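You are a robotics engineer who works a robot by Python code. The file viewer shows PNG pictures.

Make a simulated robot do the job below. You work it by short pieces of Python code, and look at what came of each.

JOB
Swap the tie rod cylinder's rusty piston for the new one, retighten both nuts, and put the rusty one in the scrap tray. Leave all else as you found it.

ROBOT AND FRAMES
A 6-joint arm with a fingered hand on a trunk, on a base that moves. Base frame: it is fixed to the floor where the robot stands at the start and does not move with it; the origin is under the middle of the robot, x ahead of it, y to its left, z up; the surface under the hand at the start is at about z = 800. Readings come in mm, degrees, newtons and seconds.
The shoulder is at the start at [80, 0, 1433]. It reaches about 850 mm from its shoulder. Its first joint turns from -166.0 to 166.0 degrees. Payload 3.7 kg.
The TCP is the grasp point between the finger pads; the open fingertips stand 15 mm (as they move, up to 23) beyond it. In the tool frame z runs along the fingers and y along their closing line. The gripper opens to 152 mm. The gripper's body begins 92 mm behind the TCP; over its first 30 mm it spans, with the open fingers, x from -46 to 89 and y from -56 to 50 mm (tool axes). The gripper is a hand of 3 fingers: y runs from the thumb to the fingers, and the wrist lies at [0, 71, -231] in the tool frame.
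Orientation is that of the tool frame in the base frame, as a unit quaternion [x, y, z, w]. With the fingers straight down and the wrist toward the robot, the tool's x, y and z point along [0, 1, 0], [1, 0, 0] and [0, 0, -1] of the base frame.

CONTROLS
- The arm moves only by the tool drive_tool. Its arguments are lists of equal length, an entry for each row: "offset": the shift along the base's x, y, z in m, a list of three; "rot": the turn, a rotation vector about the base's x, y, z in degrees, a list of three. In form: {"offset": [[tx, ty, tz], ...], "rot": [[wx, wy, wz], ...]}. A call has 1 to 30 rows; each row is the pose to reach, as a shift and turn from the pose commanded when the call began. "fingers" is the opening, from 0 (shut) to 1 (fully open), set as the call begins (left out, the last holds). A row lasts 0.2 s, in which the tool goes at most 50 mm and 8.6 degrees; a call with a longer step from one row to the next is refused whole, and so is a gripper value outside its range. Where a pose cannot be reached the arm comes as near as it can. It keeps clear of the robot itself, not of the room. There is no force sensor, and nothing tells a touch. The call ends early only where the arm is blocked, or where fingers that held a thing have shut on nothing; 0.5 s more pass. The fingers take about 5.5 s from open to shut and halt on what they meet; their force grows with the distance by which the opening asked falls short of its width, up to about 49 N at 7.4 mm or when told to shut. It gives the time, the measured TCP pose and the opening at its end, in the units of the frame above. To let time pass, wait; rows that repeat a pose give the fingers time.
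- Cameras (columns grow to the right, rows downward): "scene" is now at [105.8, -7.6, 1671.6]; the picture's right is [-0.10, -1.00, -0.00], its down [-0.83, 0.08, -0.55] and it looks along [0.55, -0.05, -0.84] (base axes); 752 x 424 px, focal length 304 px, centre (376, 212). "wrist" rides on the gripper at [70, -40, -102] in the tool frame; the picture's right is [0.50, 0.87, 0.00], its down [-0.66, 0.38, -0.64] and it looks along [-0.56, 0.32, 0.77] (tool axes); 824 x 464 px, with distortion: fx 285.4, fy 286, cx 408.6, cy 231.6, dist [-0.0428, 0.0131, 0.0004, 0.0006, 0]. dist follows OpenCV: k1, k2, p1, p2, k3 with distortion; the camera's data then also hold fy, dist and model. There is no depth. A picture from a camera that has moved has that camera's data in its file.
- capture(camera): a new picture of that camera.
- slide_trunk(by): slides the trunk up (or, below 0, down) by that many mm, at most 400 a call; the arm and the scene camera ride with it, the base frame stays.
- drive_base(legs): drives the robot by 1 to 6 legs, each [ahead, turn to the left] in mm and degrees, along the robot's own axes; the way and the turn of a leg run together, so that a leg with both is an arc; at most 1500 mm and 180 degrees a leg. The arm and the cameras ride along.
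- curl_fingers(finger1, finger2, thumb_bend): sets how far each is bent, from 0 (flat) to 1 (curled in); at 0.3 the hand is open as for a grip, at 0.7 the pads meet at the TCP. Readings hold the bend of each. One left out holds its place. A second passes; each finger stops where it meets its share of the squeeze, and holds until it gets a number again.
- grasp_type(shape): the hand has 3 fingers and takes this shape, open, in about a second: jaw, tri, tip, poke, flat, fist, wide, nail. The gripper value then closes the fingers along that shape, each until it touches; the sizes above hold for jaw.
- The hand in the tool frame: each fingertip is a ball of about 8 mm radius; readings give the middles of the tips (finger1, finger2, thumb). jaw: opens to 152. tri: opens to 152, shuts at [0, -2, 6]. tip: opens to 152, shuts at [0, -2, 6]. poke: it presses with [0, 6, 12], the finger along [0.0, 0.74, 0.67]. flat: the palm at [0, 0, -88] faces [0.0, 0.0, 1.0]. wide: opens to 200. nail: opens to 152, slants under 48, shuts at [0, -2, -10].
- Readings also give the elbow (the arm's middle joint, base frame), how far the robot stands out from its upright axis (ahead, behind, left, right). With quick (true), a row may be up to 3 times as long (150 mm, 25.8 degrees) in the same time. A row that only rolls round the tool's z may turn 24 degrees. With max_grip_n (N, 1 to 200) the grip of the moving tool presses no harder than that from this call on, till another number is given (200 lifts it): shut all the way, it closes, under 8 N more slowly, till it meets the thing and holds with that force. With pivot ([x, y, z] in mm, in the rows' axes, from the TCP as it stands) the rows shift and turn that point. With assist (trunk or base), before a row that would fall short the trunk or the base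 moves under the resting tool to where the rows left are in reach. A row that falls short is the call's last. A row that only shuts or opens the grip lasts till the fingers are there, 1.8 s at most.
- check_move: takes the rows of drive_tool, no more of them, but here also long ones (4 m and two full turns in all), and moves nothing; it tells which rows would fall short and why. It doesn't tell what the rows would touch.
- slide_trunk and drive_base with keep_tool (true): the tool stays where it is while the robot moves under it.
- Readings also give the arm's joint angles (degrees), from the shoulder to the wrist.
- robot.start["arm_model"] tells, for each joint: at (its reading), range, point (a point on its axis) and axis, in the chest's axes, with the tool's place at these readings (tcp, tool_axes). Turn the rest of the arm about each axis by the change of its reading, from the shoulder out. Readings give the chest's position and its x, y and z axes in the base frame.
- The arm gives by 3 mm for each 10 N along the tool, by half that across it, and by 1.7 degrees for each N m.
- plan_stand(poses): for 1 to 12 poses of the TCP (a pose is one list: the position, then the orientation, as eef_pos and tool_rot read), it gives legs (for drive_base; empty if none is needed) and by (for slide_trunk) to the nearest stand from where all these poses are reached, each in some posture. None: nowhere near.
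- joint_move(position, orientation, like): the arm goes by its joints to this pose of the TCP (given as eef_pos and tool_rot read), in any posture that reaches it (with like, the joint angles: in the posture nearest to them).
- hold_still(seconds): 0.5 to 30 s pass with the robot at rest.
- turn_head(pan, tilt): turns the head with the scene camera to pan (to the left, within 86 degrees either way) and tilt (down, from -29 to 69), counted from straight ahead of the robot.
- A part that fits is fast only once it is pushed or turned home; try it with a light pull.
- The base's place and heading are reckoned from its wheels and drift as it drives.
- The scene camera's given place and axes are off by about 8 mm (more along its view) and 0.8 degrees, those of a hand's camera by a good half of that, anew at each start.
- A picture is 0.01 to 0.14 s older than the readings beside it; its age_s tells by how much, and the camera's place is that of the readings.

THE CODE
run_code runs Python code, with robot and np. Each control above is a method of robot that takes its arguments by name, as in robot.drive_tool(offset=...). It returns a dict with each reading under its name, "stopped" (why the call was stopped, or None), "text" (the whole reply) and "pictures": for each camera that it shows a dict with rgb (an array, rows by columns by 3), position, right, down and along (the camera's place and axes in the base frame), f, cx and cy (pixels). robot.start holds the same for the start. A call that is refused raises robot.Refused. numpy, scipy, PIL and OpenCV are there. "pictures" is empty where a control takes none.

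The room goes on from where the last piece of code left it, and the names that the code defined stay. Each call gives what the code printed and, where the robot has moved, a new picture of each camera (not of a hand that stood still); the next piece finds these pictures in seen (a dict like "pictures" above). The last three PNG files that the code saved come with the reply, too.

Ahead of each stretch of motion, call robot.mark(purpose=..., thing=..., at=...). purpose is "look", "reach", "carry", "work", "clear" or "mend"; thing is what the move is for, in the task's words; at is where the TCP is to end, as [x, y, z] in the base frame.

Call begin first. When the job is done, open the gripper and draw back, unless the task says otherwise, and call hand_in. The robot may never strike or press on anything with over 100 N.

Request:
begin()

```text
The code runs in /workdir/runs/start0.
clock: 0.0
eef_pos: [500.1, -331.9, 1082.4]
tool_rot: [0.707, 0.707, 0.0, 0.001]
finger_gap: 151.7
shape: jaw
bend: [0.3, 0.3, 0.3]
fingertips: [[72.5, 41.7, 6.6], [-72.7, 41.6, 6.3], [0.3, -84.1, 6.2]]
joint angles: [34.1, 77.5, 0.0, 2.3, -23.0, -112.9, -36.8]
elbow: [361.6, -188.9, 1393.9]
trunk travel left (down, up): [-793.0, 47.0]
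robot x, y, heading: [-0.6, -1.0, -0.2]
stands out: [632.0, 268.0, 304.0, 417.0]
chest position: [0.4, -0.4, 1432.5]
chest axes: [[1.0, 0.0, 0.0], [0.0, 1.0, 0.0001], [0.0, -0.0001, 1.0]]
head pan, tilt: [-5.5, 56.6]
at 0 s; pictures: scene, wrist
```

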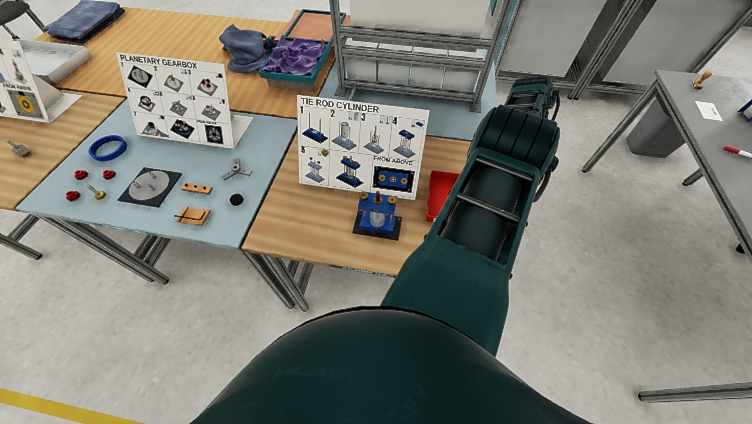

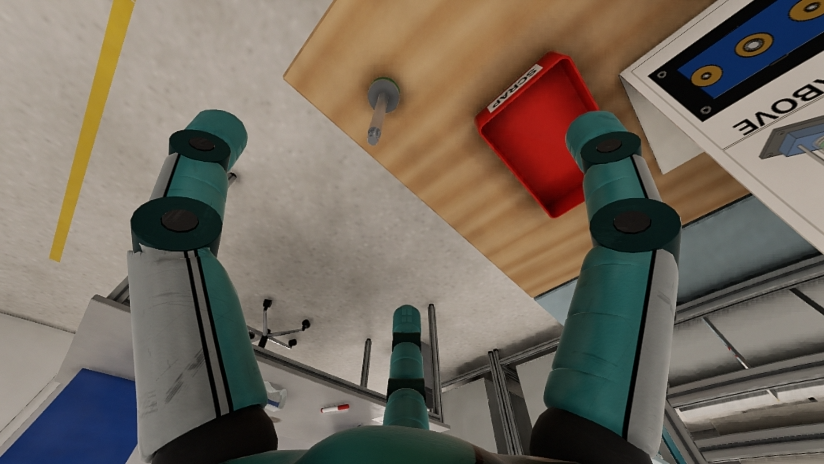

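```python
from PIL import Image
import cv2
print(robot.start.keys())
print(robot.start['arm_model'])
for k,v in robot.start['pictures'].items():
    print(k,{a:b for a,b in v.items() if a!='rgb'})
def crop(p,box,s=4,name='c.png'):
    im=Image.fromarray(p['rgb'] if isinstance(p,dict) else p).crop(box)
    im=im.resize((int(im.width*s),int(im.height*s)),Image.LANCZOS); im.save(name)
S=robot.start['pictures']['scene']
crop(S,(280,85,470,255),6,'c1.png')
crop(robot.start['pictures']['wrist'],(320,40,480,180),6,'c2.png')
```

```text
dict_keys(['stopped', 'text', 'clock', 'eef_pos', 'tool_rot', 'finger_gap', 'shape', 'bend', 'fingertips', 'joint angles', 'elbow', 'trunk travel left (down, up)', 'robot x, y, heading', 'stands out', 'chest position', 'chest axes', 'head pan, tilt', 'pictures', 'arm_model'])
{'at': [34.08, 77.49, 0.0, 2.29, -23.01, -112.86, -36.76], 'range': [[-164.0, 164.0], [-66.0, 124.0], [0.0, 0.0], [2.0, 147.0], [-164.0, 164.0], [-115.0, 55.0], [-172.0, 172.0]], 'point': [[79.9, 0.2, 98.3], [79.9, 0.2, 0.1], [162.7, -55.8, -22.1], [362.2, -190.8, -39.6], [425.3, -233.5, -89.0], [570.4, -331.6, -120.5], [525.3, -331.6, -174.1]], 'axis': [[0.0, -0.0001, -1.0], [-0.5604, -0.8282, 0.0001], [0.0, 0.0, 0.0], [-0.5604, -0.8282, 0.0001], [0.8151, -0.5515, -0.1773], [-0.4584, -0.8012, 0.3848], [-0.6431, 0.0002, -0.7658]], 'slides': [False, False, False, False, False, False, False], 'tcp': [499.6, -331.6, -351.1], 'tool_axes': [[0.0, 1.0, 0.0002], [1.0, 0.0, -0.0004], [-0.0004, 0.0002, -1.0]]}
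scene {'position': array([ 105.8,   -7.6, 1671.6]), 'right': array([-9.590e-02, -9.954e-01, -1.000e-04]), 'down': array([-0.8315,  0.0802, -0.5498]), 'along': array([ 0.5472, -0.0526, -0.8353]), 'f': 303.9, 'cx': 376.0, 'cy': 212.0, 'age_s': 0.039}
wrist {'position': array([ 458.2, -261.8, 1184.3]), 'right': array([ 8.656e-01,  5.006e-01, -8.000e-04]), 'down': array([ 0.3837, -0.6624,  0.6435]), 'along': array([ 0.3215, -0.5573, -0.7655]), 'f': 285.4, 'cx': 408.6, 'cy': 231.6, 'fy': 286.0, 'dist': array([-0.0428,  0.0131,  0.0004,  0.0006,  0.    ]), 'model': 'radial', 'age_s': 0.03}
at 0 s; pictures: c1.png, c2.png
```

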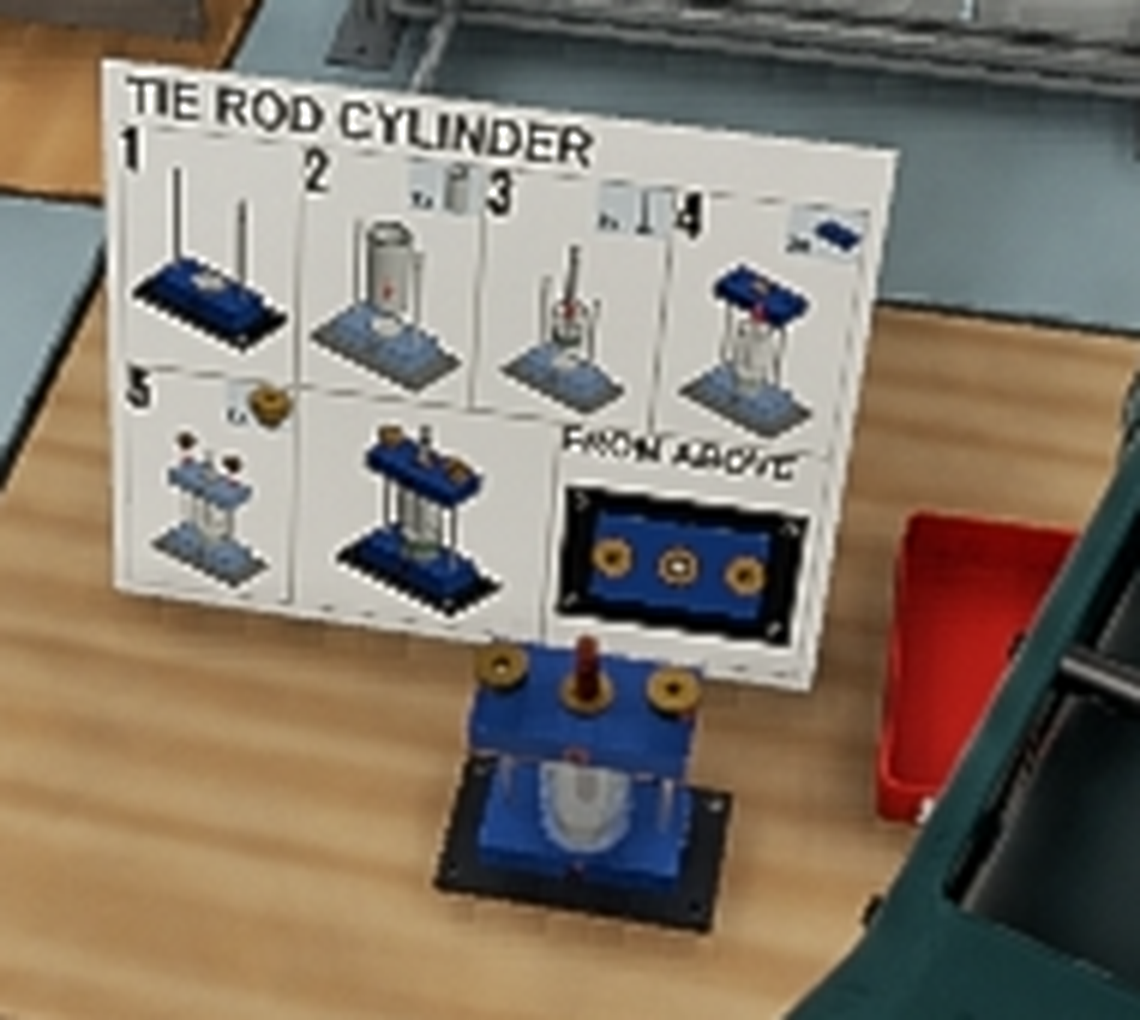

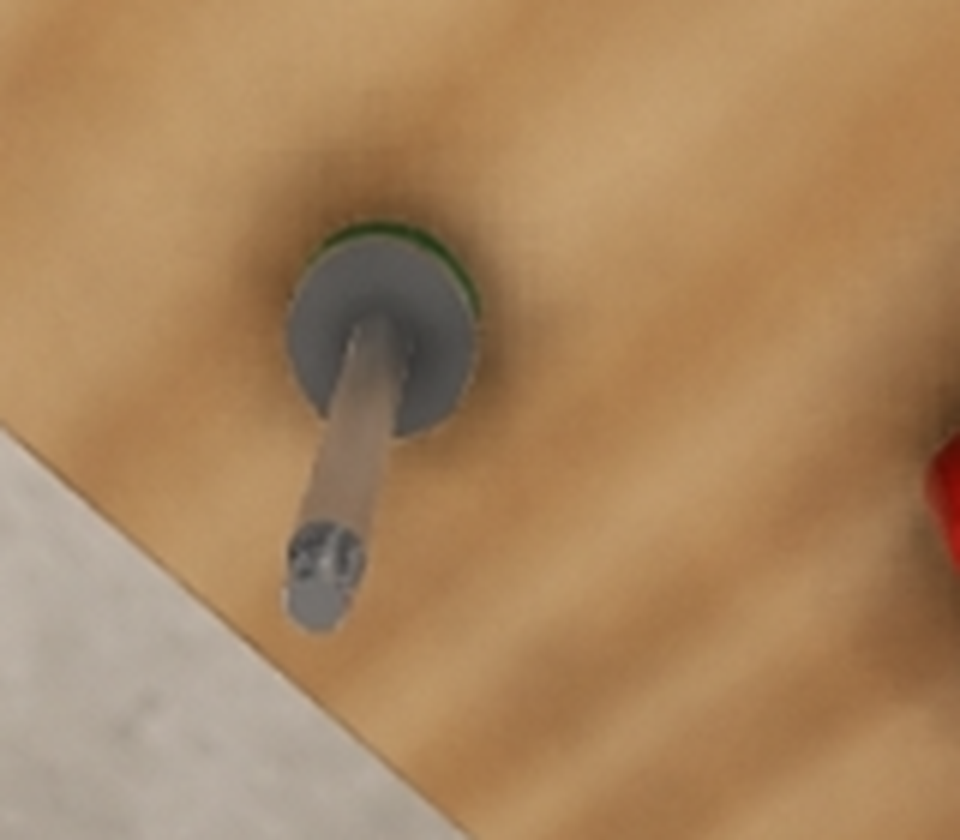

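```python
from scipy.spatial.transform import Rotation as Rot
np.set_printoptions(precision=2,suppress=True)
def K(p): return np.array([[p['f'],0,p['cx']],[0,p.get('fy',p['f']),p['cy']],[0,0,1.]])
def Rc(p): return np.array([p['right'],p['down'],p['along']]).T
def ray(p,u,v):
    d=p.get('dist',None)
    x=cv2.undistortPoints(np.array([[[u,v]]],float),K(p),None if d is None else np.array(d,float))[0,0]
    r=Rc(p)@np.array([x[0],x[1],1]); return r/np.linalg.norm(r)
def onz(p,u,v,z):
    r=ray(p,u,v); o=np.array(p['position']); return o+r*(z-o[2])/r[2]
def proj(p,P):
    P=np.atleast_2d(np.array(P,float)); c=(P-p['position'])@Rc(p)
    d=p.get('dist',None)
    return cv2.projectPoints(c,np.zeros(3),np.zeros(3),K(p),None if d is None else np.array(d,float))[0][:,0]
def tri(obs):
    A=np.zeros((3,3));b=np.zeros(3)
    for p,u,v in obs:
        r=ray(p,u,v);M=np.eye(3)-np.outer(r,r);A+=M;b+=M@p['position']
    X=np.linalg.solve(A,b)
    return X,[proj(p,X)[0]-[u,v] for p,u,v in obs]
def cap(cam,n=6):
    ps=[robot.capture(camera=cam)['pictures'][cam] for i in range(n)]
    p=dict(ps[-1]); p['rgb']=np.mean([q['rgb'].astype(float) for q in ps],0).round().astype(np.uint8); return p
def crop(p,box,s=4,name='c.png',grid=10,pts=None,gain=1):
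    from PIL import ImageDraw
    a=p['rgb'] if isinstance(p,dict) else p
    if gain!=1: a=(255*(a/255.)**(1/gain)).astype(np.uint8)
    im=Image.fromarray(a).crop(box)
    im=im.resize((int(im.width*s),int(im.height*s)),Image.BICUBIC)
    d=ImageDraw.Draw(im)
    if grid:
        for u in range(-(-box[0]//grid)*grid,box[2],grid):
            x=(u+.5-box[0])*s; d.line([x,0,x,6],fill='yellow'); d.text((x-8,7),str(u),fill='yellow')
        for v in range(-(-box[1]//grid)*grid,box[3],grid):
            y=(v+.5-box[1])*s; d.line([0,y,6,y],fill='yellow'); d.text((8,y-5),str(v),fill='yellow')
    if pts is not None:
        for u,v in pts:
            x=(u+.5-box[0])*s;y=(v+.5-box[1])*s; d.ellipse([x-1.2,y-1.2,x+1.2,y+1.2],fill=(0,255,0))
    im.save(name)
S0=cap('scene',10); W0=cap('wrist',10)
crop(S0,(340,180,420,250),14,'c1.png')
crop(S0,(290,90,440,205),8,'c2.png')
crop(W0,(600,0,824,200),5,'c3.png',grid=20)
for uv in [(352.3,232),(398,240),(402,216.5)]: print(onz(S0,*uv,805))
print(onz(W0,383.5,96,812), onz(W0,283,77,800), onz(W0,533,297,800))
print([onz(W0,*uv,830) for uv in [(474,120),(555,50),(552,219)]])
print([onz(S0,*uv,800) for uv in [(241,249),(398,276),(299,183),(415,200)]])
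```

```text
[602.96  22.54 805.  ]
[ 559.31 -122.31  805.  ]
[ 646.94 -147.92  805.  ]
[ 479.25 -360.48  812.  ] [ 362.55 -404.84  800.  ] [ 950.3  -566.77  800.  ]
[array([ 586.99, -324.72,  830.  ]), array([ 615.6 , -221.03,  830.  ]), array([ 789.68, -383.91,  830.  ])]
[array([577.8, 378.2, 800. ]), array([ 440.43, -106.36,  800.  ]), array([830.47, 206.13, 800.  ]), array([ 714.  , -204.19,  800.  ])]
at 0 s; pictures: c1.png, c2.png, c3.png
```

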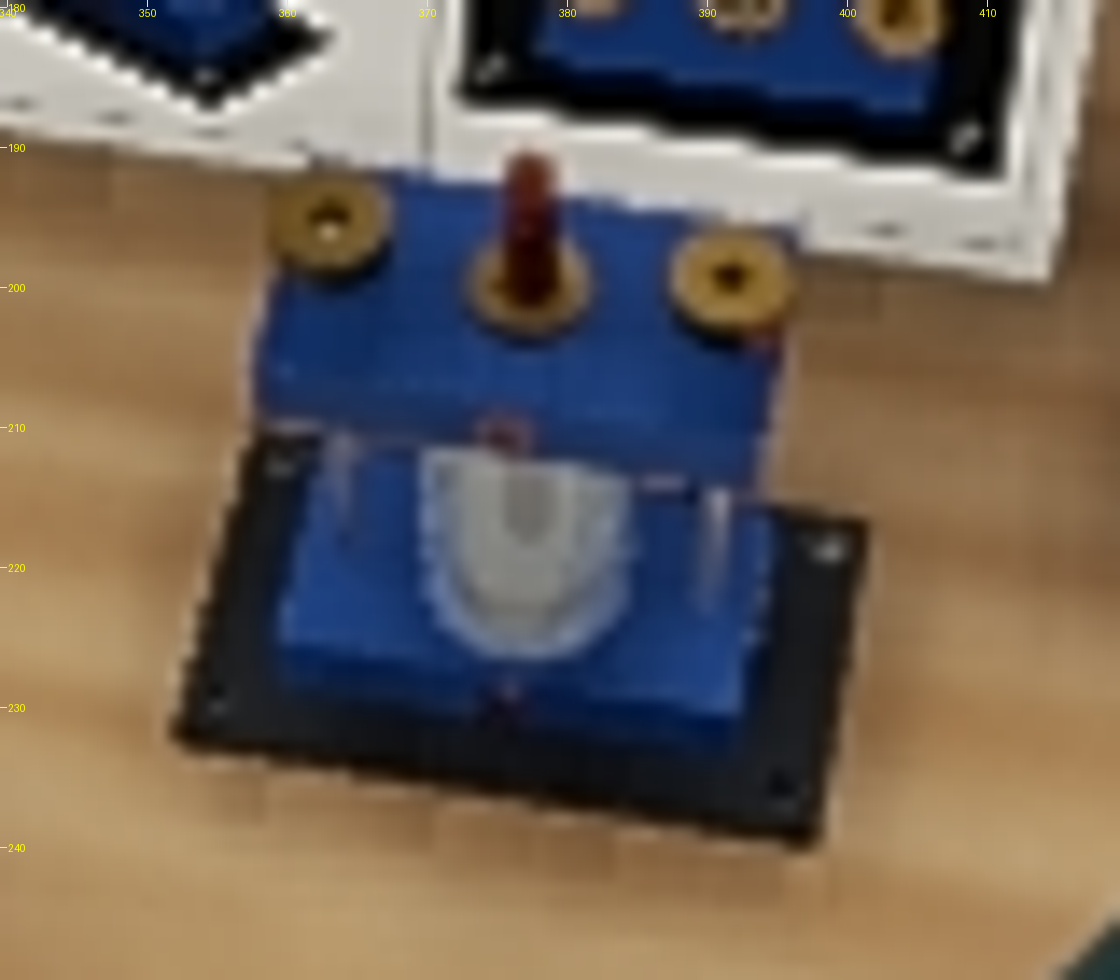

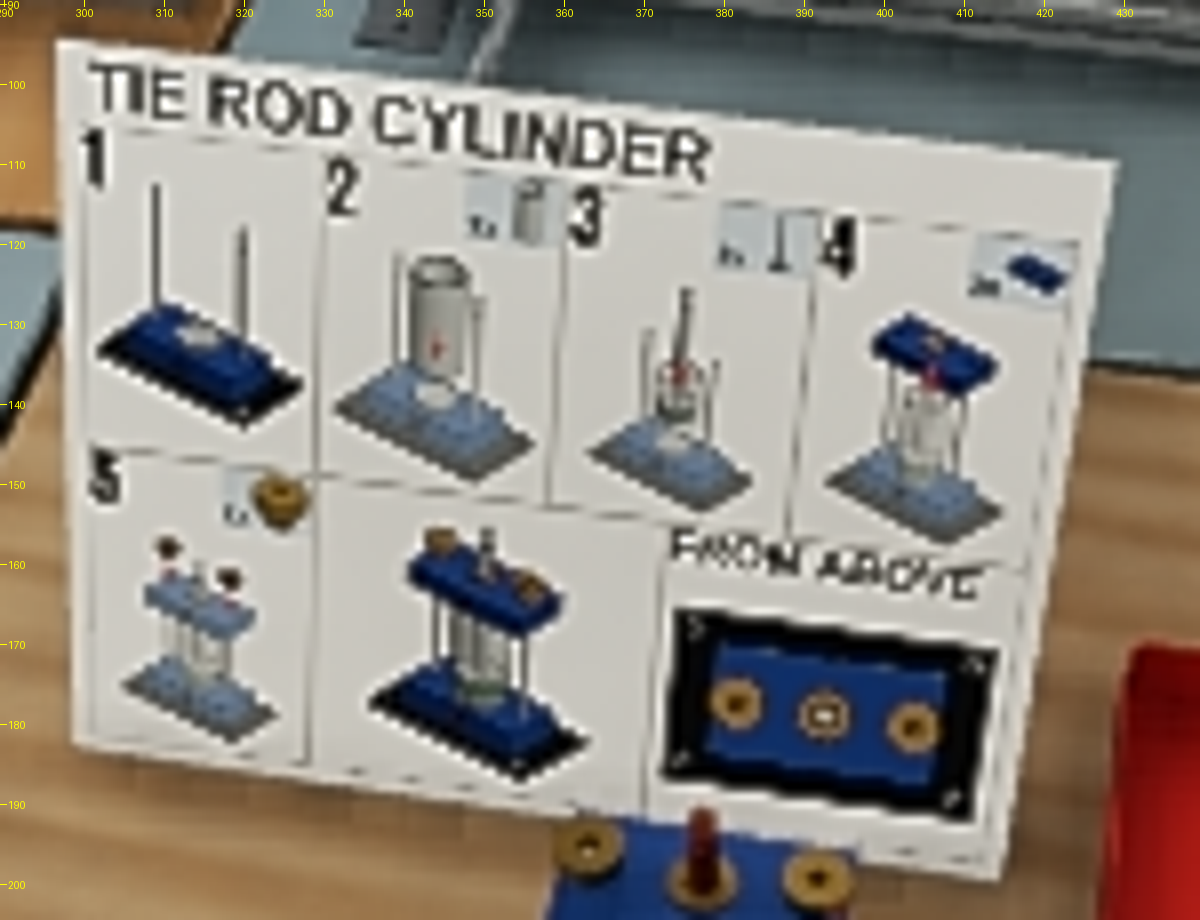

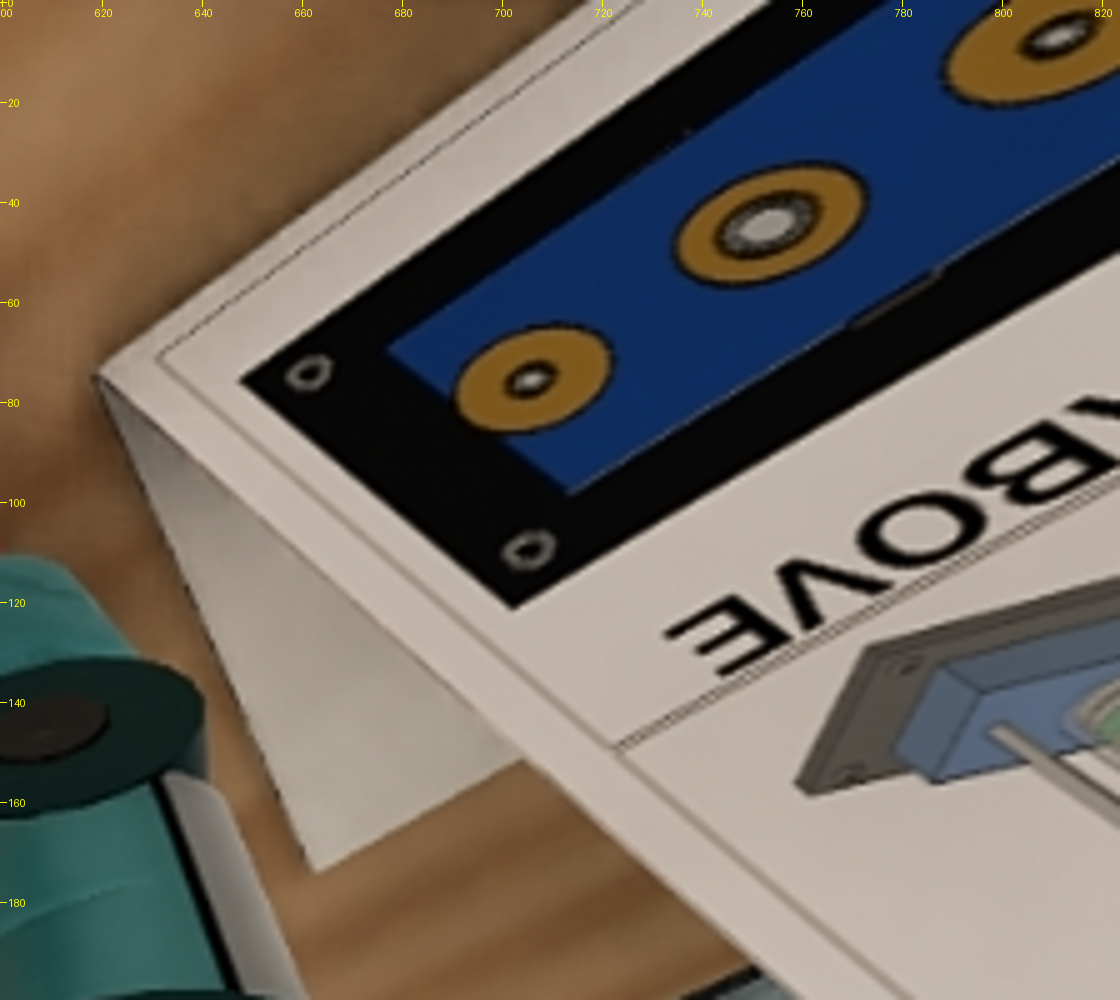

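```python
AM=robot.start['arm_model']
q0=np.array(AM['at']); PT=np.array(AM['point']); AX=np.array(AM['axis']); RG=np.array(AM['range'])
T0=np.array(AM['tcp']); R0=np.array(AM['tool_axes']).T
J=[0,1,3,4,5,6]
def fk(q,allp=False):
    R=np.eye(3);t=np.zeros(3);ps=[]
    for j in J:
        ps.append(R@PT[j]+t)
        a=AX[j]/np.linalg.norm(AX[j]); Rj=Rot.from_rotvec(a*np.radians(q[j]-q0[j])).as_matrix()
        t=t+R@(PT[j]-Rj@PT[j]); R=R@Rj
    if allp: return ps
    return R@T0+t,R@R0
from scipy.optimize import least_squares
RD=np.array([[0,1,0],[1,0,0],[0,0,-1.]]).T
def Ryaw(a): return Rot.from_euler('z',a,degrees=True).as_matrix()@RD
def ik(P,R,qi):
    def f(x):
        q=np.zeros(7);q[J]=x;p,r=fk(q)
        return np.r_[p-P,200*Rot.from_matrix(r@R.T).as_rotvec()]
    s=least_squares(f,np.clip(np.array(qi)[J],RG[J,0]+.01,RG[J,1]-.01),bounds=(RG[J,0],RG[J,1]),max_nfev=60)
    q=np.zeros(7);q[J]=s.x;return q,np.linalg.norm(s.fun)
for P in ([625,-63,950-1432],[625,-63,950-1330],[525,-63,950-1432],[500,-63,950-1380]):
    print(P);q=q0.copy()
    for a in range(0,-361,-30):
        q,e=ik(np.array(P),Ryaw(a),q); print(a,q[J].round(),round(e,1))
    q=q0.copy()
    for a in range(0,361,30):
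        q,e=ik(np.array(P),Ryaw(a),q); print(a,q[J].round(),round(e,1))
# finger geometry
Rt=Rot.from_quat(robot.start['tool_rot']).as_matrix(); Pt=np.array(robot.start['eef_pos'])
o=Rt.T@(W0['position']-Pt); print(o, Rt.T@Rc(W0))
er=np.array([np.cos(np.pi/6),np.sin(np.pi/6),0]); en=np.array([np.sin(np.pi/6),-np.cos(np.pi/6),0])
for uv,off in [((608,146),10),((635,222),11),((590,128),0),((600,440),0)]:
    r=Rt.T@ray(W0,*uv); X=o+r*(off-o@en)/(r@en); print(uv,X@er,X[2])
print(proj(W0,[Pt+Rt@np.array(f) for f in robot.start['fingertips']]))
```

```text
[625, -63, -482]
0 [   6.   61.   13.   -4. -106.   -6.] 39.3
-30 [   9.   61.   13.   14. -104.   21.] 36.5
-60 [ 12.  61.  13.  29. -97.  45.] 24.4
-90 [ 14.  60.  13.  39. -85.  69.] 5.2
-120 [ 14.  64.   2.  44. -65.  87.] 15.2
-150 [ 12.  64.   2.  37. -48. 117.] 35.4
-180 [  8.  64.   2.   9. -36. 166.] 46.2
-210 [ 14.  62.   2.  18. -32. 172.] 87.8
-240 [ 19.  57.   2.  37. -21. 172.] 156.2
-270 [  4.  62.   2. 141.  55. 100.] 64.9
-300 [  8.  59.   2. 149.  55. 120.] 114.9
-330 [  9.  56.   2. 161.  55. 143.] 153.5
-360 [  6.  54.   2. 164.  55. 172.] 178.2
0 [   6.   61.   13.   -4. -106.   -6.] 39.3
30 [   3.   61.   13.  -21. -102.  -32.] 32.2
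60 [  0.  60.  13. -34. -92. -56.] 16.6
90 [ -1.  64.   2. -42. -73. -74.] 2.6
120 [ -0.  64.   2. -43. -57. -99.] 24.8
150 [   3.   64.    2.  -28.  -41. -136.] 41.9
180 [   4.   64.    2.  -10.  -35. -172.] 55.1
210 [  -3.   60.    2.  -26.  -29. -172.] 118.1
240 [  -5.   51.    2.  -52.   -7. -172.] 182.6
270 [   7.   61.    2. -144.   55. -108.] 87.7
300 [   5.   58.    2. -154.   55. -129.] 133.9
330 [   6.   55.    2. -164.   55. -158.] 165.0
360 [   6.   54.    2. -164.   55. -172.] 195.9
[625, -63, -380]
0 [   6.   74.    6.   -4. -115.   -6.] 19.8
-30 [   9.   72.    9.   15. -115.   23.] 16.3
-60 [  12.   70.   13.   30. -109.   51.] 3.2
-90 [ 14.  74.   2.  39. -91.  72.] 14.9
-120 [ 14.  74.   2.  40. -77.  97.] 38.2
-150 [ 12.  74.   2.  31. -62. 127.] 58.8
-180 [  8.  75.   2.   7. -52. 169.] 69.5
-210 [ 14.  73.   2.  15. -50. 172.] 110.9
-240 [ 20.  69.   2.  29. -43. 172.] 185.7
-270 [ 23.  59.   2.  57. -21. 172.] 256.8
-300 [ 10.  67.   2. 153.  55. 108.] 165.6
-330 [ 11.  63.   2. 164.  55. 134.] 206.3
-360 [  6.  60.   2. 164.  55. 172.] 231.6
0 [   6.   74.    6.   -4. -115.   -6.] 19.8
30 [   3.   70.   13.  -23. -115.  -36.] 11.4
60 [  0.  75.   2. -34. -98. -59.] 3.1
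90 [ -1.  74.   2. -40. -85. -83.] 25.1
120 [  -0.   74.    2.  -38.  -70. -109.] 48.0
150 [   3.   75.    2.  -22.  -56. -144.] 65.2
180 [   3.   74.    2.   -9.  -51. -172.] 78.7
210 [  -4.   72.    2.  -21.  -48. -172.] 142.9
240 [ -10.   66.    2.  -38.  -38. -172.] 218.9
270 [   5.   68.    2. -150.   55.  -95.] 138.5
300 [   3.   65.    2. -157.   55. -119.] 185.2
330 [   4.   61.    2. -164.   55. -152.] 219.3
360 [   6.   60.    2. -164.   55. -172.] 245.4
[525, -63, -482]
0 [   7.   63.    2.   -5. -109.   -7.] 17.2
-30 [  11.   63.    2.   13. -108.   18.] 19.5
-60 [  15.   63.    2.   28. -101.   42.] 30.8
-90 [ 17.  62.   2.  38. -91.  64.] 49.5
-120 [ 18.  61.   2.  43. -77.  88.] 72.2
-150 [ 16.  61.   2.  37. -61. 117.] 94.0
-180 [ 10.  62.   2.  11. -48. 164.] 106.7
-210 [ 16.  61.   2.  16. -45. 172.] 129.8
-240 [ 24.  56.   2.  31. -38. 172.] 184.4
-270 [  7.  58.   2. 146.  55.  91.] 118.8
-300 [ 11.  55.   2. 153.  55. 111.] 154.5
-330 [ 13.  51.   2. 163.  55. 136.] 187.2
-360 [  8.  48.   2. 164.  55. 172.] 209.4
0 [   7.   63.    2.   -5. -109.   -7.] 17.2
30 [   3.   63.    2.  -21. -105.  -31.] 24.6
60 [ -0.  62.   2. -34. -96. -54.] 40.2
90 [ -2.  62.   2. -42. -84. -77.] 61.6
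120 [  -1.   61.    2.  -41.  -68. -102.] 84.5
150 [   3.   62.    2.  -26.  -52. -140.] 102.6
180 [   4.   62.    2.  -10.  -47. -172.] 113.1
210 [  -5.   59.    2.  -24.  -42. -172.] 157.6
240 [ -11.   51.    2.  -43.  -30. -172.] 215.8
270 [   7.   56.    2. -149.   55. -102.] 137.5
300 [   4.   53.    2. -158.   55. -124.] 173.3
330 [   6.   49.    2. -164.   55. -157.] 200.1
360 [   6.   48.    2. -164.   55. -172.] 227.6
[500, -63, -430]
0 [   7.   66.    2.   -5. -115.   -8.] 48.9
-30 [  11.   67.    2.   13. -115.   20.] 48.8
-60 [  15.   67.    2.   28. -111.   45.] 58.6
-90 [  18.   66.    2.   38. -100.   69.] 77.5
-120 [ 19.  66.   2.  42. -86.  92.] 100.4
-150 [ 17.  66.   2.  34. -71. 122.] 122.4
-180 [ 11.  67.   2.  10. -60. 165.] 135.4
-210 [ 17.  66.   2.  14. -57. 172.] 156.8
-240 [ 26.  62.   2.  27. -52. 172.] 210.1
-270 [ 33.  53.   2.  47. -41. 172.] 271.0
-300 [ 14.  57.   2. 157.  55. 102.] 200.6
-330 [ 15.  53.   2. 164.  55. 128.] 233.2
-360 [  8.  50.   2. 164.  55. 172.] 256.0
0 [   7.   66.    2.   -5. -115.   -8.] 48.9
30 [   3.   67.    2.  -22. -114.  -34.] 52.7
60 [   0.   66.    2.  -35. -105.  -59.] 68.7
90 [ -2.  66.   2. -41. -93. -82.] 90.4
120 [  -1.   66.    2.  -39.  -78. -108.] 113.6
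150 [   3.   67.    2.  -23.  -63. -145.] 131.6
180 [   4.   67.    2.  -10.  -58. -172.] 142.2
210 [  -5.   64.    2.  -21.  -55. -172.] 185.0
240 [ -13.   58.    2.  -37.  -47. -172.] 245.2
270 [ -14.   44.    2.  -70.  -20. -172.] 300.8
300 [   2.   55.    2. -161.   55. -115.] 220.0
330 [   5.   51.    2. -164.   55. -153.] 247.9
360 [   6.   50.    2. -164.   55. -172.] 271.8
[  69.96  -41.76 -102.06] [[ 0.5  -0.66 -0.56]
 [ 0.87  0.38  0.32]
 [ 0.   -0.64  0.77]]
(608, 146) 75.34954577610382 -18.84529969499654
(635, 222) 64.97067772601903 -51.36618872023566
(590, 128) 82.48920634150637 10.80944277989498
(600, 440) 39.17971662348422 -87.50153122401734
[[598.29 130.17]
 [409.94 317.67]
 [224.38 129.23]]
at 0 s; pictures: none, as the robot has not moved
```

```python
def ikb(P,R,a):
    best=None
    for e0 in (50,):
        q,e=ik(np.array(P,float),R,[5,40,0,e0,-40*np.sin(np.radians(a)),-80,np.clip(-a*.85,-165,165)])
        if best is None or e<best[1]: best=(q,e)
    return best
for P in ([625,-63,950-1432],[575,-63,950-1432],[525,-63,950-1432],[550,-63,950-1475],[500,-63,950-1475],[550,-63,1100-1475],[500,100,810-1475]):
    print(P)
    for a in range(-180,181,30):
        q,e=ikb(P,Ryaw(a),a); print('  ',a,q[J].round(),round(e,1), fk(q,True)[2].round())
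r=robot.check_move(offset=[[.125,.27,0],[.125,.27,-.12]],rot=[[0,0,90],[0,0,90]]);print(r['text'])
```

```text
[625, -63, -482]
   -180 [  8.  33.  68.   6. -61. 172.] 0.0 [ 293.  -28. -267.]
   -150 [ 12.  36.  62.  27. -69. 135.] 0.0 [ 305.  -46. -255.]
   -120 [ 14.  44.  47.  39. -80. 103.] 0.0 [ 335.  -62. -221.]
   -90 [ 14.  60.  13.  39. -85.  69.] 5.2 [ 384.  -74. -141.]
   -60 [ 12.  61.  13.  29. -97.  45.] 24.4 [ 388.  -65. -136.]
   -30 [   9.   61.   13.   14. -104.   21.] 36.5 [ 392.  -50. -133.]
   0 [   6.   61.   13.   -4. -106.   -6.] 39.3 [ 395.  -32. -132.]
   30 [   3.   61.   13.  -21. -102.  -32.] 32.2 [ 395.  -15. -134.]
   60 [  0.  60.  13. -34. -92. -56.] 16.6 [ 394.   -2. -138.]
   90 [ -1.  52.  31. -40. -85. -85.] 0.0 [ 370.    4. -183.]
   120 [   0.   40.   55.  -35.  -75. -117.] 0.0 [ 326.   -1. -239.]
   150 [   3.   34.   66.  -19.  -64. -151.] 0.0 [ 300.  -13. -262.]
   180 [   3.   33.   67.   -8.  -60. -172.] 40.7 [ 294.  -11. -268.]
[575, -63, -482]
   -180 [  8.  24.  84.   6. -68. 171.] 0.0 [ 247.  -25. -298.]
   -150 [ 13.  27.  79.  27. -76. 138.] 0.0 [ 259.  -41. -290.]
   -120 [ 15.  32.  69.  38. -89. 109.] 0.0 [ 285.  -55. -269.]
   -90 [  15.   41.   53.   40. -103.   81.] 0.0 [ 321.  -65. -236.]
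   -60 [  13.   52.   31.   30. -110.   50.] 0.0 [ 362.  -66. -184.]
   -30 [  10.   60.   13.   14. -110.   20.] 7.2 [ 388.  -54. -140.]
   0 [   6.   60.   13.   -4. -111.   -7.] 9.7 [ 392.  -35. -139.]
   30 [   3.   60.   13.  -21. -107.  -33.] 2.5 [ 392.  -15. -141.]
   60 [   0.   46.   43.  -36. -108.  -66.] 0.0 [ 349.   -1. -213.]
   90 [ -1.  36.  62. -40. -97. -95.] 0.0 [ 311.    4. -254.]
   120 [   0.   29.   75.  -34.  -83. -122.] 0.0 [ 277.   -1. -281.]
   150 [   4.   25.   83.  -18.  -71. -153.] 0.0 [ 254.  -11. -295.]
   180 [   3.   23.   84.   -8.  -67. -172.] 44.3 [ 245.   -9. -300.]
[525, -63, -482]
   -180 [ 10.  15.  97.   6. -73. 171.] 0.0 [ 203.  -21. -320.]
   -150 [ 14.  18.  93.  27. -81. 139.] 0.0 [ 215.  -35. -313.]
   -120 [ 17.  24.  84.  39. -96. 111.] 0.0 [ 241.  -49. -299.]
   -90 [  17.   30.   73.   41. -111.   86.] 0.0 [ 273.  -58. -277.]
   -60 [  14.   46.   39.   31. -115.   53.] 26.4 [ 342.  -66. -211.]
   -30 [  11.   63.    2.   13. -108.   18.] 19.5 [ 395.  -61. -122.]
   0 [   7.   63.    2.   -5. -109.   -7.] 17.2 [ 399.  -39. -121.]
   30 [   3.   54.   22.  -23. -115.  -36.] 25.5 [ 377.  -16. -171.]
   60 [   0.   34.   66.  -39. -115.  -73.] 8.4 [ 298.   -2. -265.]
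   90 [  -1.   27.   79.  -41. -103. -100.] 0.0 [ 264.    3. -290.]
   120 [   0.   20.   90.  -34.  -88. -126.] 0.0 [ 232.   -1. -308.]
   150 [   4.   16.   96.  -17.  -76. -155.] 0.0 [ 209.   -9. -318.]
   180 [   3.   14.   97.   -8.  -71. -172.] 47.1 [ 198.   -6. -322.]
[550, -63, -525]
   -180 [  9.  18.  83.   7. -62. 170.] 0.0 [ 219.  -22. -313.]
   -150 [ 14.  21.  79.  28. -71. 134.] 0.0 [ 232.  -37. -305.]
   -120 [ 16.  27.  69.  39. -86. 105.] 0.0 [ 261.  -52. -287.]
   -90 [  16.   36.   54.   39. -100.   77.] 0.0 [ 299.  -62. -257.]
   -60 [  14.   46.   34.   29. -107.   48.] 0.0 [ 342.  -64. -212.]
   -30 [  10.   55.   13.   13. -106.   19.] 5.3 [ 376.  -55. -165.]
   0 [   7.   56.   13.   -4. -107.   -6.] 7.6 [ 379.  -35. -164.]
   30 [   3.   55.   13.  -21. -103.  -31.] 0.6 [ 380.  -16. -166.]
   60 [   0.   40.   45.  -35. -105.  -63.] 0.0 [ 328.   -1. -237.]
   90 [ -1.  31.  62. -40. -93. -91.] 0.0 [ 287.    3. -274.]
   120 [   0.   24.   74.  -35.  -78. -119.] 0.0 [ 251.   -1. -298.]
   150 [   4.   19.   82.  -18.  -65. -152.] 0.0 [ 226.  -10. -310.]
   180 [   3.   18.   83.   -9.  -60. -172.] 42.3 [ 217.   -7. -315.]
[500, -63, -525]
   -180 [ 10.  10.  95.   7. -66. 169.] 0.0 [ 172.  -16. -330.]
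   -150 [ 15.  13.  91.  28. -76. 135.] 0.0 [ 186.  -29. -325.]
   -120 [ 18.  18.  83.  39. -91. 107.] 0.0 [ 214.  -43. -313.]
   -90 [  18.   25.   72.   40. -107.   81.] 0.0 [ 248.  -54. -294.]
   -60 [  15.   34.   54.   31. -115.   53.] 15.7 [ 294.  -57. -262.]
   -30 [  12.   49.   24.   13. -115.   20.] 20.8 [ 354.  -56. -198.]
   0 [   7.   50.   21.   -5. -115.   -8.] 19.5 [ 363.  -36. -191.]
   30 [   3.   43.   36.  -23. -115.  -37.] 21.9 [ 338.  -16. -225.]
   60 [   0.   28.   67.  -37. -113.  -70.] 0.0 [ 271.   -1. -285.]
   90 [ -1.  21.  79. -40. -98. -96.] 0.0 [ 236.    3. -305.]
   120 [   0.   15.   88.  -34.  -82. -122.] 0.0 [ 202.   -0. -321.]
   150 [   4.   11.   94.  -17.  -69. -153.] 0.0 [ 178.   -7. -329.]
   180 [   3.    9.   96.   -9.  -63. -172.] 44.7 [ 166.   -4. -332.]
[550, -63, -375]
   -180 [  9.  27. 104.   6. -91. 172.] 4.4 [ 261.  -29. -290.]
   -150 [ 14.  29. 100.  26. -97. 147.] 0.0 [ 270.  -46. -282.]
   -120 [  16.   33.   91.   41. -108.  123.] 0.0 [ 289.  -60. -265.]
   -90 [  16.   38.   79.   46. -115.   99.] 28.6 [ 309.  -65. -247.]
   -60 [  14.   74.    2.   29. -112.   49.] 40.8 [407. -80. -63.]
   -30 [  10.   73.    2.   14. -115.   23.] 37.5 [412. -58. -66.]
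   0 [   7.   73.    2.   -5. -115.   -8.] 41.6 [414. -40. -68.]
   30 [   3.   74.    2.  -23. -115.  -37.] 34.8 [417. -19. -63.]
   60 [   0.   64.   23.  -38. -115.  -70.] 51.3 [ 402.   -3. -119.]
   90 [  -1.   36.   86.  -45. -115. -111.] 0.0 [ 310.    4. -254.]
   120 [   0.   31.   96.  -35. -102. -135.] 0.0 [ 285.   -1. -275.]
   150 [   4.   27.  103.  -16.  -93. -160.] 0.0 [ 267.  -13. -287.]
   180 [   6.   26.  105.   -2.  -90. -172.] 52.1 [ 260.  -18. -292.]
[500, 100, -665]
   -180 [ -7.  15.  54.  14. -29. 172.] 42.8 [ 203.   16. -320.]
   -150 [-10.  16.  56.  22. -35. 146.] 0.0 [ 205.   23. -319.]
   -120 [ -6.  21.  47.  42. -51. 103.] 0.0 [ 235.   16. -305.]
   -90 [ -4.  34.  23.  46. -63.  70.] 0.0 [ 300.   15. -263.]
   -60 [ -5.  40.  13.  37. -73.  48.] 16.9 [ 325.   22. -239.]
   -30 [ -8.  41.  13.  23. -82.  29.] 31.0 [ 328.   35. -234.]
   0 [-12.  42.  13.   7. -87.   9.] 38.4 [ 328.   51. -231.]
   30 [-16.  42.  13.  -9. -87. -11.] 38.0 [ 324.   68. -231.]
   60 [-19.  41.  13. -25. -81. -31.] 29.7 [ 317.   82. -234.]
   90 [-22.  40.  13. -38. -72. -50.] 15.0 [ 307.   91. -240.]
   120 [-23.  32.  28. -46. -63. -74.] 0.0 [ 272.   81. -272.]
   150 [ -21.   20.   49.  -41.  -49. -107.] 0.0 [ 222.   54. -308.]
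   180 [ -16.   16.   56.  -18.  -34. -152.] 0.0 [ 201.   35. -319.]
would fall short: row 1, 2 (row 1: joint 3 at its end (1 is at the shoulder); short by 289.0 mm and 88.0 degrees; another posture of the arm reaches the last pose; with assist the robot looks for a place from which the rows are in reach)
fingertips at the last pose, as now bent (base frame): [[552.0, -20.0, 956.0], [698.0, -20.0, 956.0], [625.0, -146.0, 956.0]]
at 0 s; pictures: scene, wrist
```

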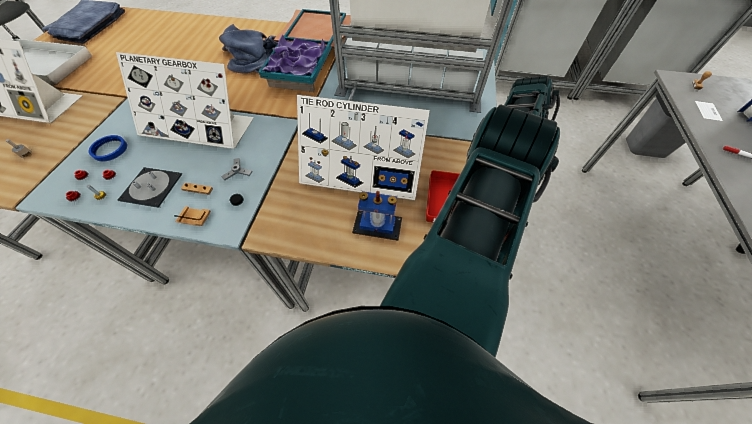

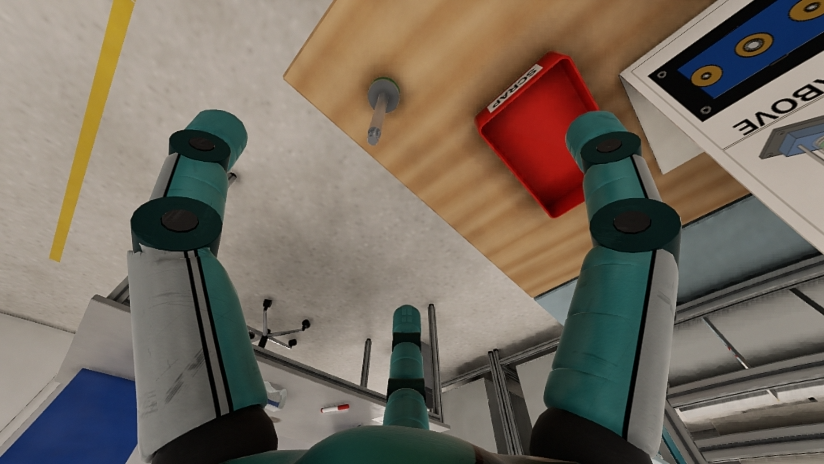

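```python
def ok(P,a,d,h):
    q,e=ikb(np.array(P)-[d,0,h],Ryaw(a),a)
    return e<.1 and q[3]>24 and abs(q[5])<112.5 and abs(q[6])<170
for h in (1432,1460):
  for d in (40,50,60,70,80,90):
    out=[]
    for P in ([637,-23,966],[613,-103,966]):
        aa=[a for a in list(range(10,70,3))+list(range(157,182,3)) if ok(P,a,d,h)]; out.append((min(aa),max(aa)))
    print(h,d,out)
```

```text
1432 40 [(58, 166), (34, 157)]
1432 50 [(46, 166), (58, 157)]
1432 60 [(64, 166), (61, 157)]
1432 70 [(157, 166), (64, 157)]
1432 80 [(157, 166), (67, 157)]
1432 90 [(157, 166), (157, 157)]
1460 40 [(157, 169), (49, 160)]
1460 50 [(61, 169), (37, 157)]
1460 60 [(52, 169), (43, 157)]
1460 70 [(37, 169), (52, 157)]
1460 80 [(61, 166), (58, 157)]
1460 90 [(67, 166), (61, 157)]
at 0 s; pictures: none, as the robot has not moved
```

```python
def quat(a): return Rot.from_matrix(Ryaw(a)).as_quat().tolist()
robot.mark(purpose="reach",thing="right nut",at=[570,-135,1045])
r=robot.drive_base(legs=[[55,0]]);print(r['text'])
S1=cap('scene');W1=cap('wrist')
r=robot.slide_trunk(by=25)
q,e=ikb(np.array([570,-135,1045])-r['chest position'],Ryaw(75),75);print(q,e)
r=robot.joint_move(position=[570,-135,1045],orientation=quat(75),like=q.tolist());print(r['text'])
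```

```text
clock: 1.6
eef_pos: [557.9, -331.9, 1080.7]
tool_rot: [0.707, 0.707, 0.0, -0.002]
finger_gap: 151.7
shape: jaw
bend: [0.3, 0.3, 0.3]
fingertips: [[72.5, 41.7, 6.6], [-72.7, 41.6, 6.3], [0.3, -84.1, 6.2]]
joint angles: [34.1, 77.5, 0.0, 2.3, -23.0, -112.9, -36.8]
elbow: [418.5, -191.6, 1391.8]
trunk travel left (down, up): [-793.0, 47.0]
robot x, y, heading: [54.4, 2.5, 0.1]
stands out: [635.0, 268.0, 304.0, 417.0]
chest position: [59.6, -0.2, 1432.2]
chest axes: [[1.0, -0.0005, -0.0024], [0.0005, 1.0, 0.0004], [0.0024, -0.0004, 1.0]]
head pan, tilt: [-5.5, 56.6]
[   8.43   31.63    0.     85.75  -44.65 -114.69 -103.87] 1.3892632548109216e-13
clock: 5.5
eef_pos: [571.4, -135.1, 1044.5]
tool_rot: [0.13, 0.992, -0.001, 0.002]
finger_gap: 151.7
shape: jaw
bend: [0.3, 0.3, 0.3]
fingertips: [[72.5, 41.7, 6.6], [-72.7, 41.6, 6.3], [0.3, -84.1, 6.2]]
joint angles: [8.3, 31.6, 0.0, 86.0, -44.8, -114.6, -104.0]
elbow: [340.2, -30.1, 1186.0]
trunk travel left (down, up): [-818.0, 22.0]
robot x, y, heading: [54.1, 2.5, 0.1]
stands out: [607.0, 268.0, 304.0, 304.0]
chest position: [55.6, 0.4, 1458.6]
chest axes: [[1.0, -0.0007, 0.0001], [0.0007, 1.0, -0.0001], [-0.0001, 0.0001, 1.0]]
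head pan, tilt: [-5.5, 56.6]
at 6 s; pictures: scene, wrist
```

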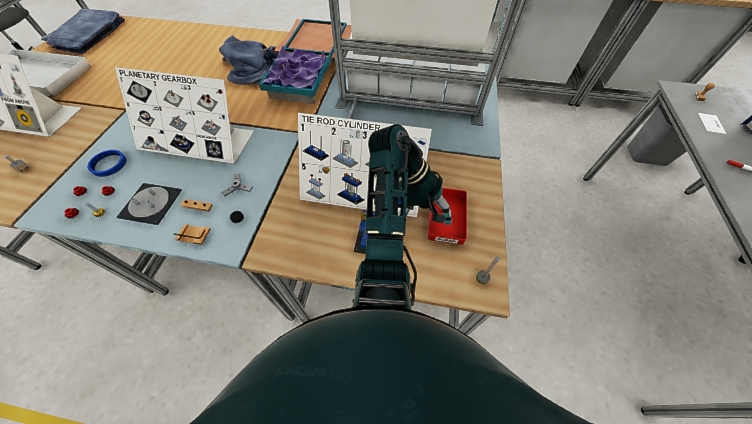

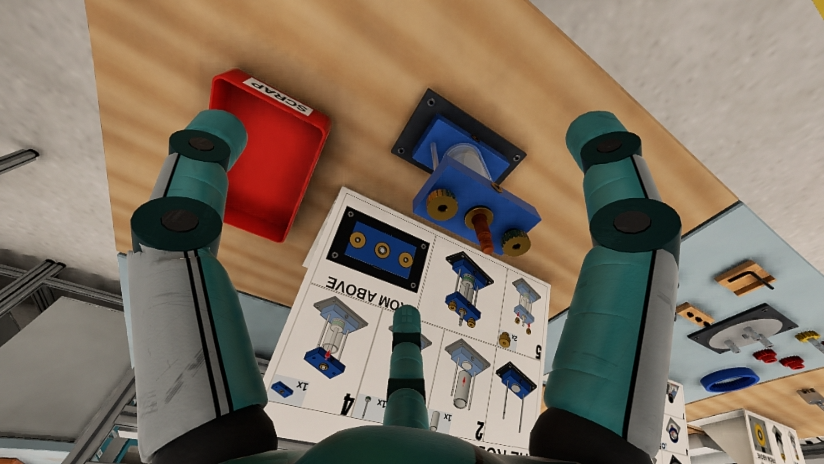

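```python
W2=cap('wrist');S2=cap('scene');R2=r
crop(W2,(380,80,560,270),6,'c1.png',gain=1.5)
Image.fromarray(W2['rgb'][180:440,260:560][::-1,::-1]).resize((1200,1040),Image.BICUBIC).save('c2.png')
crop(W2,(410,170,550,270),10,'c3.png',gain=1.5)
```

```text
at 6 s; pictures: c1.png, c2.png, c3.png
```

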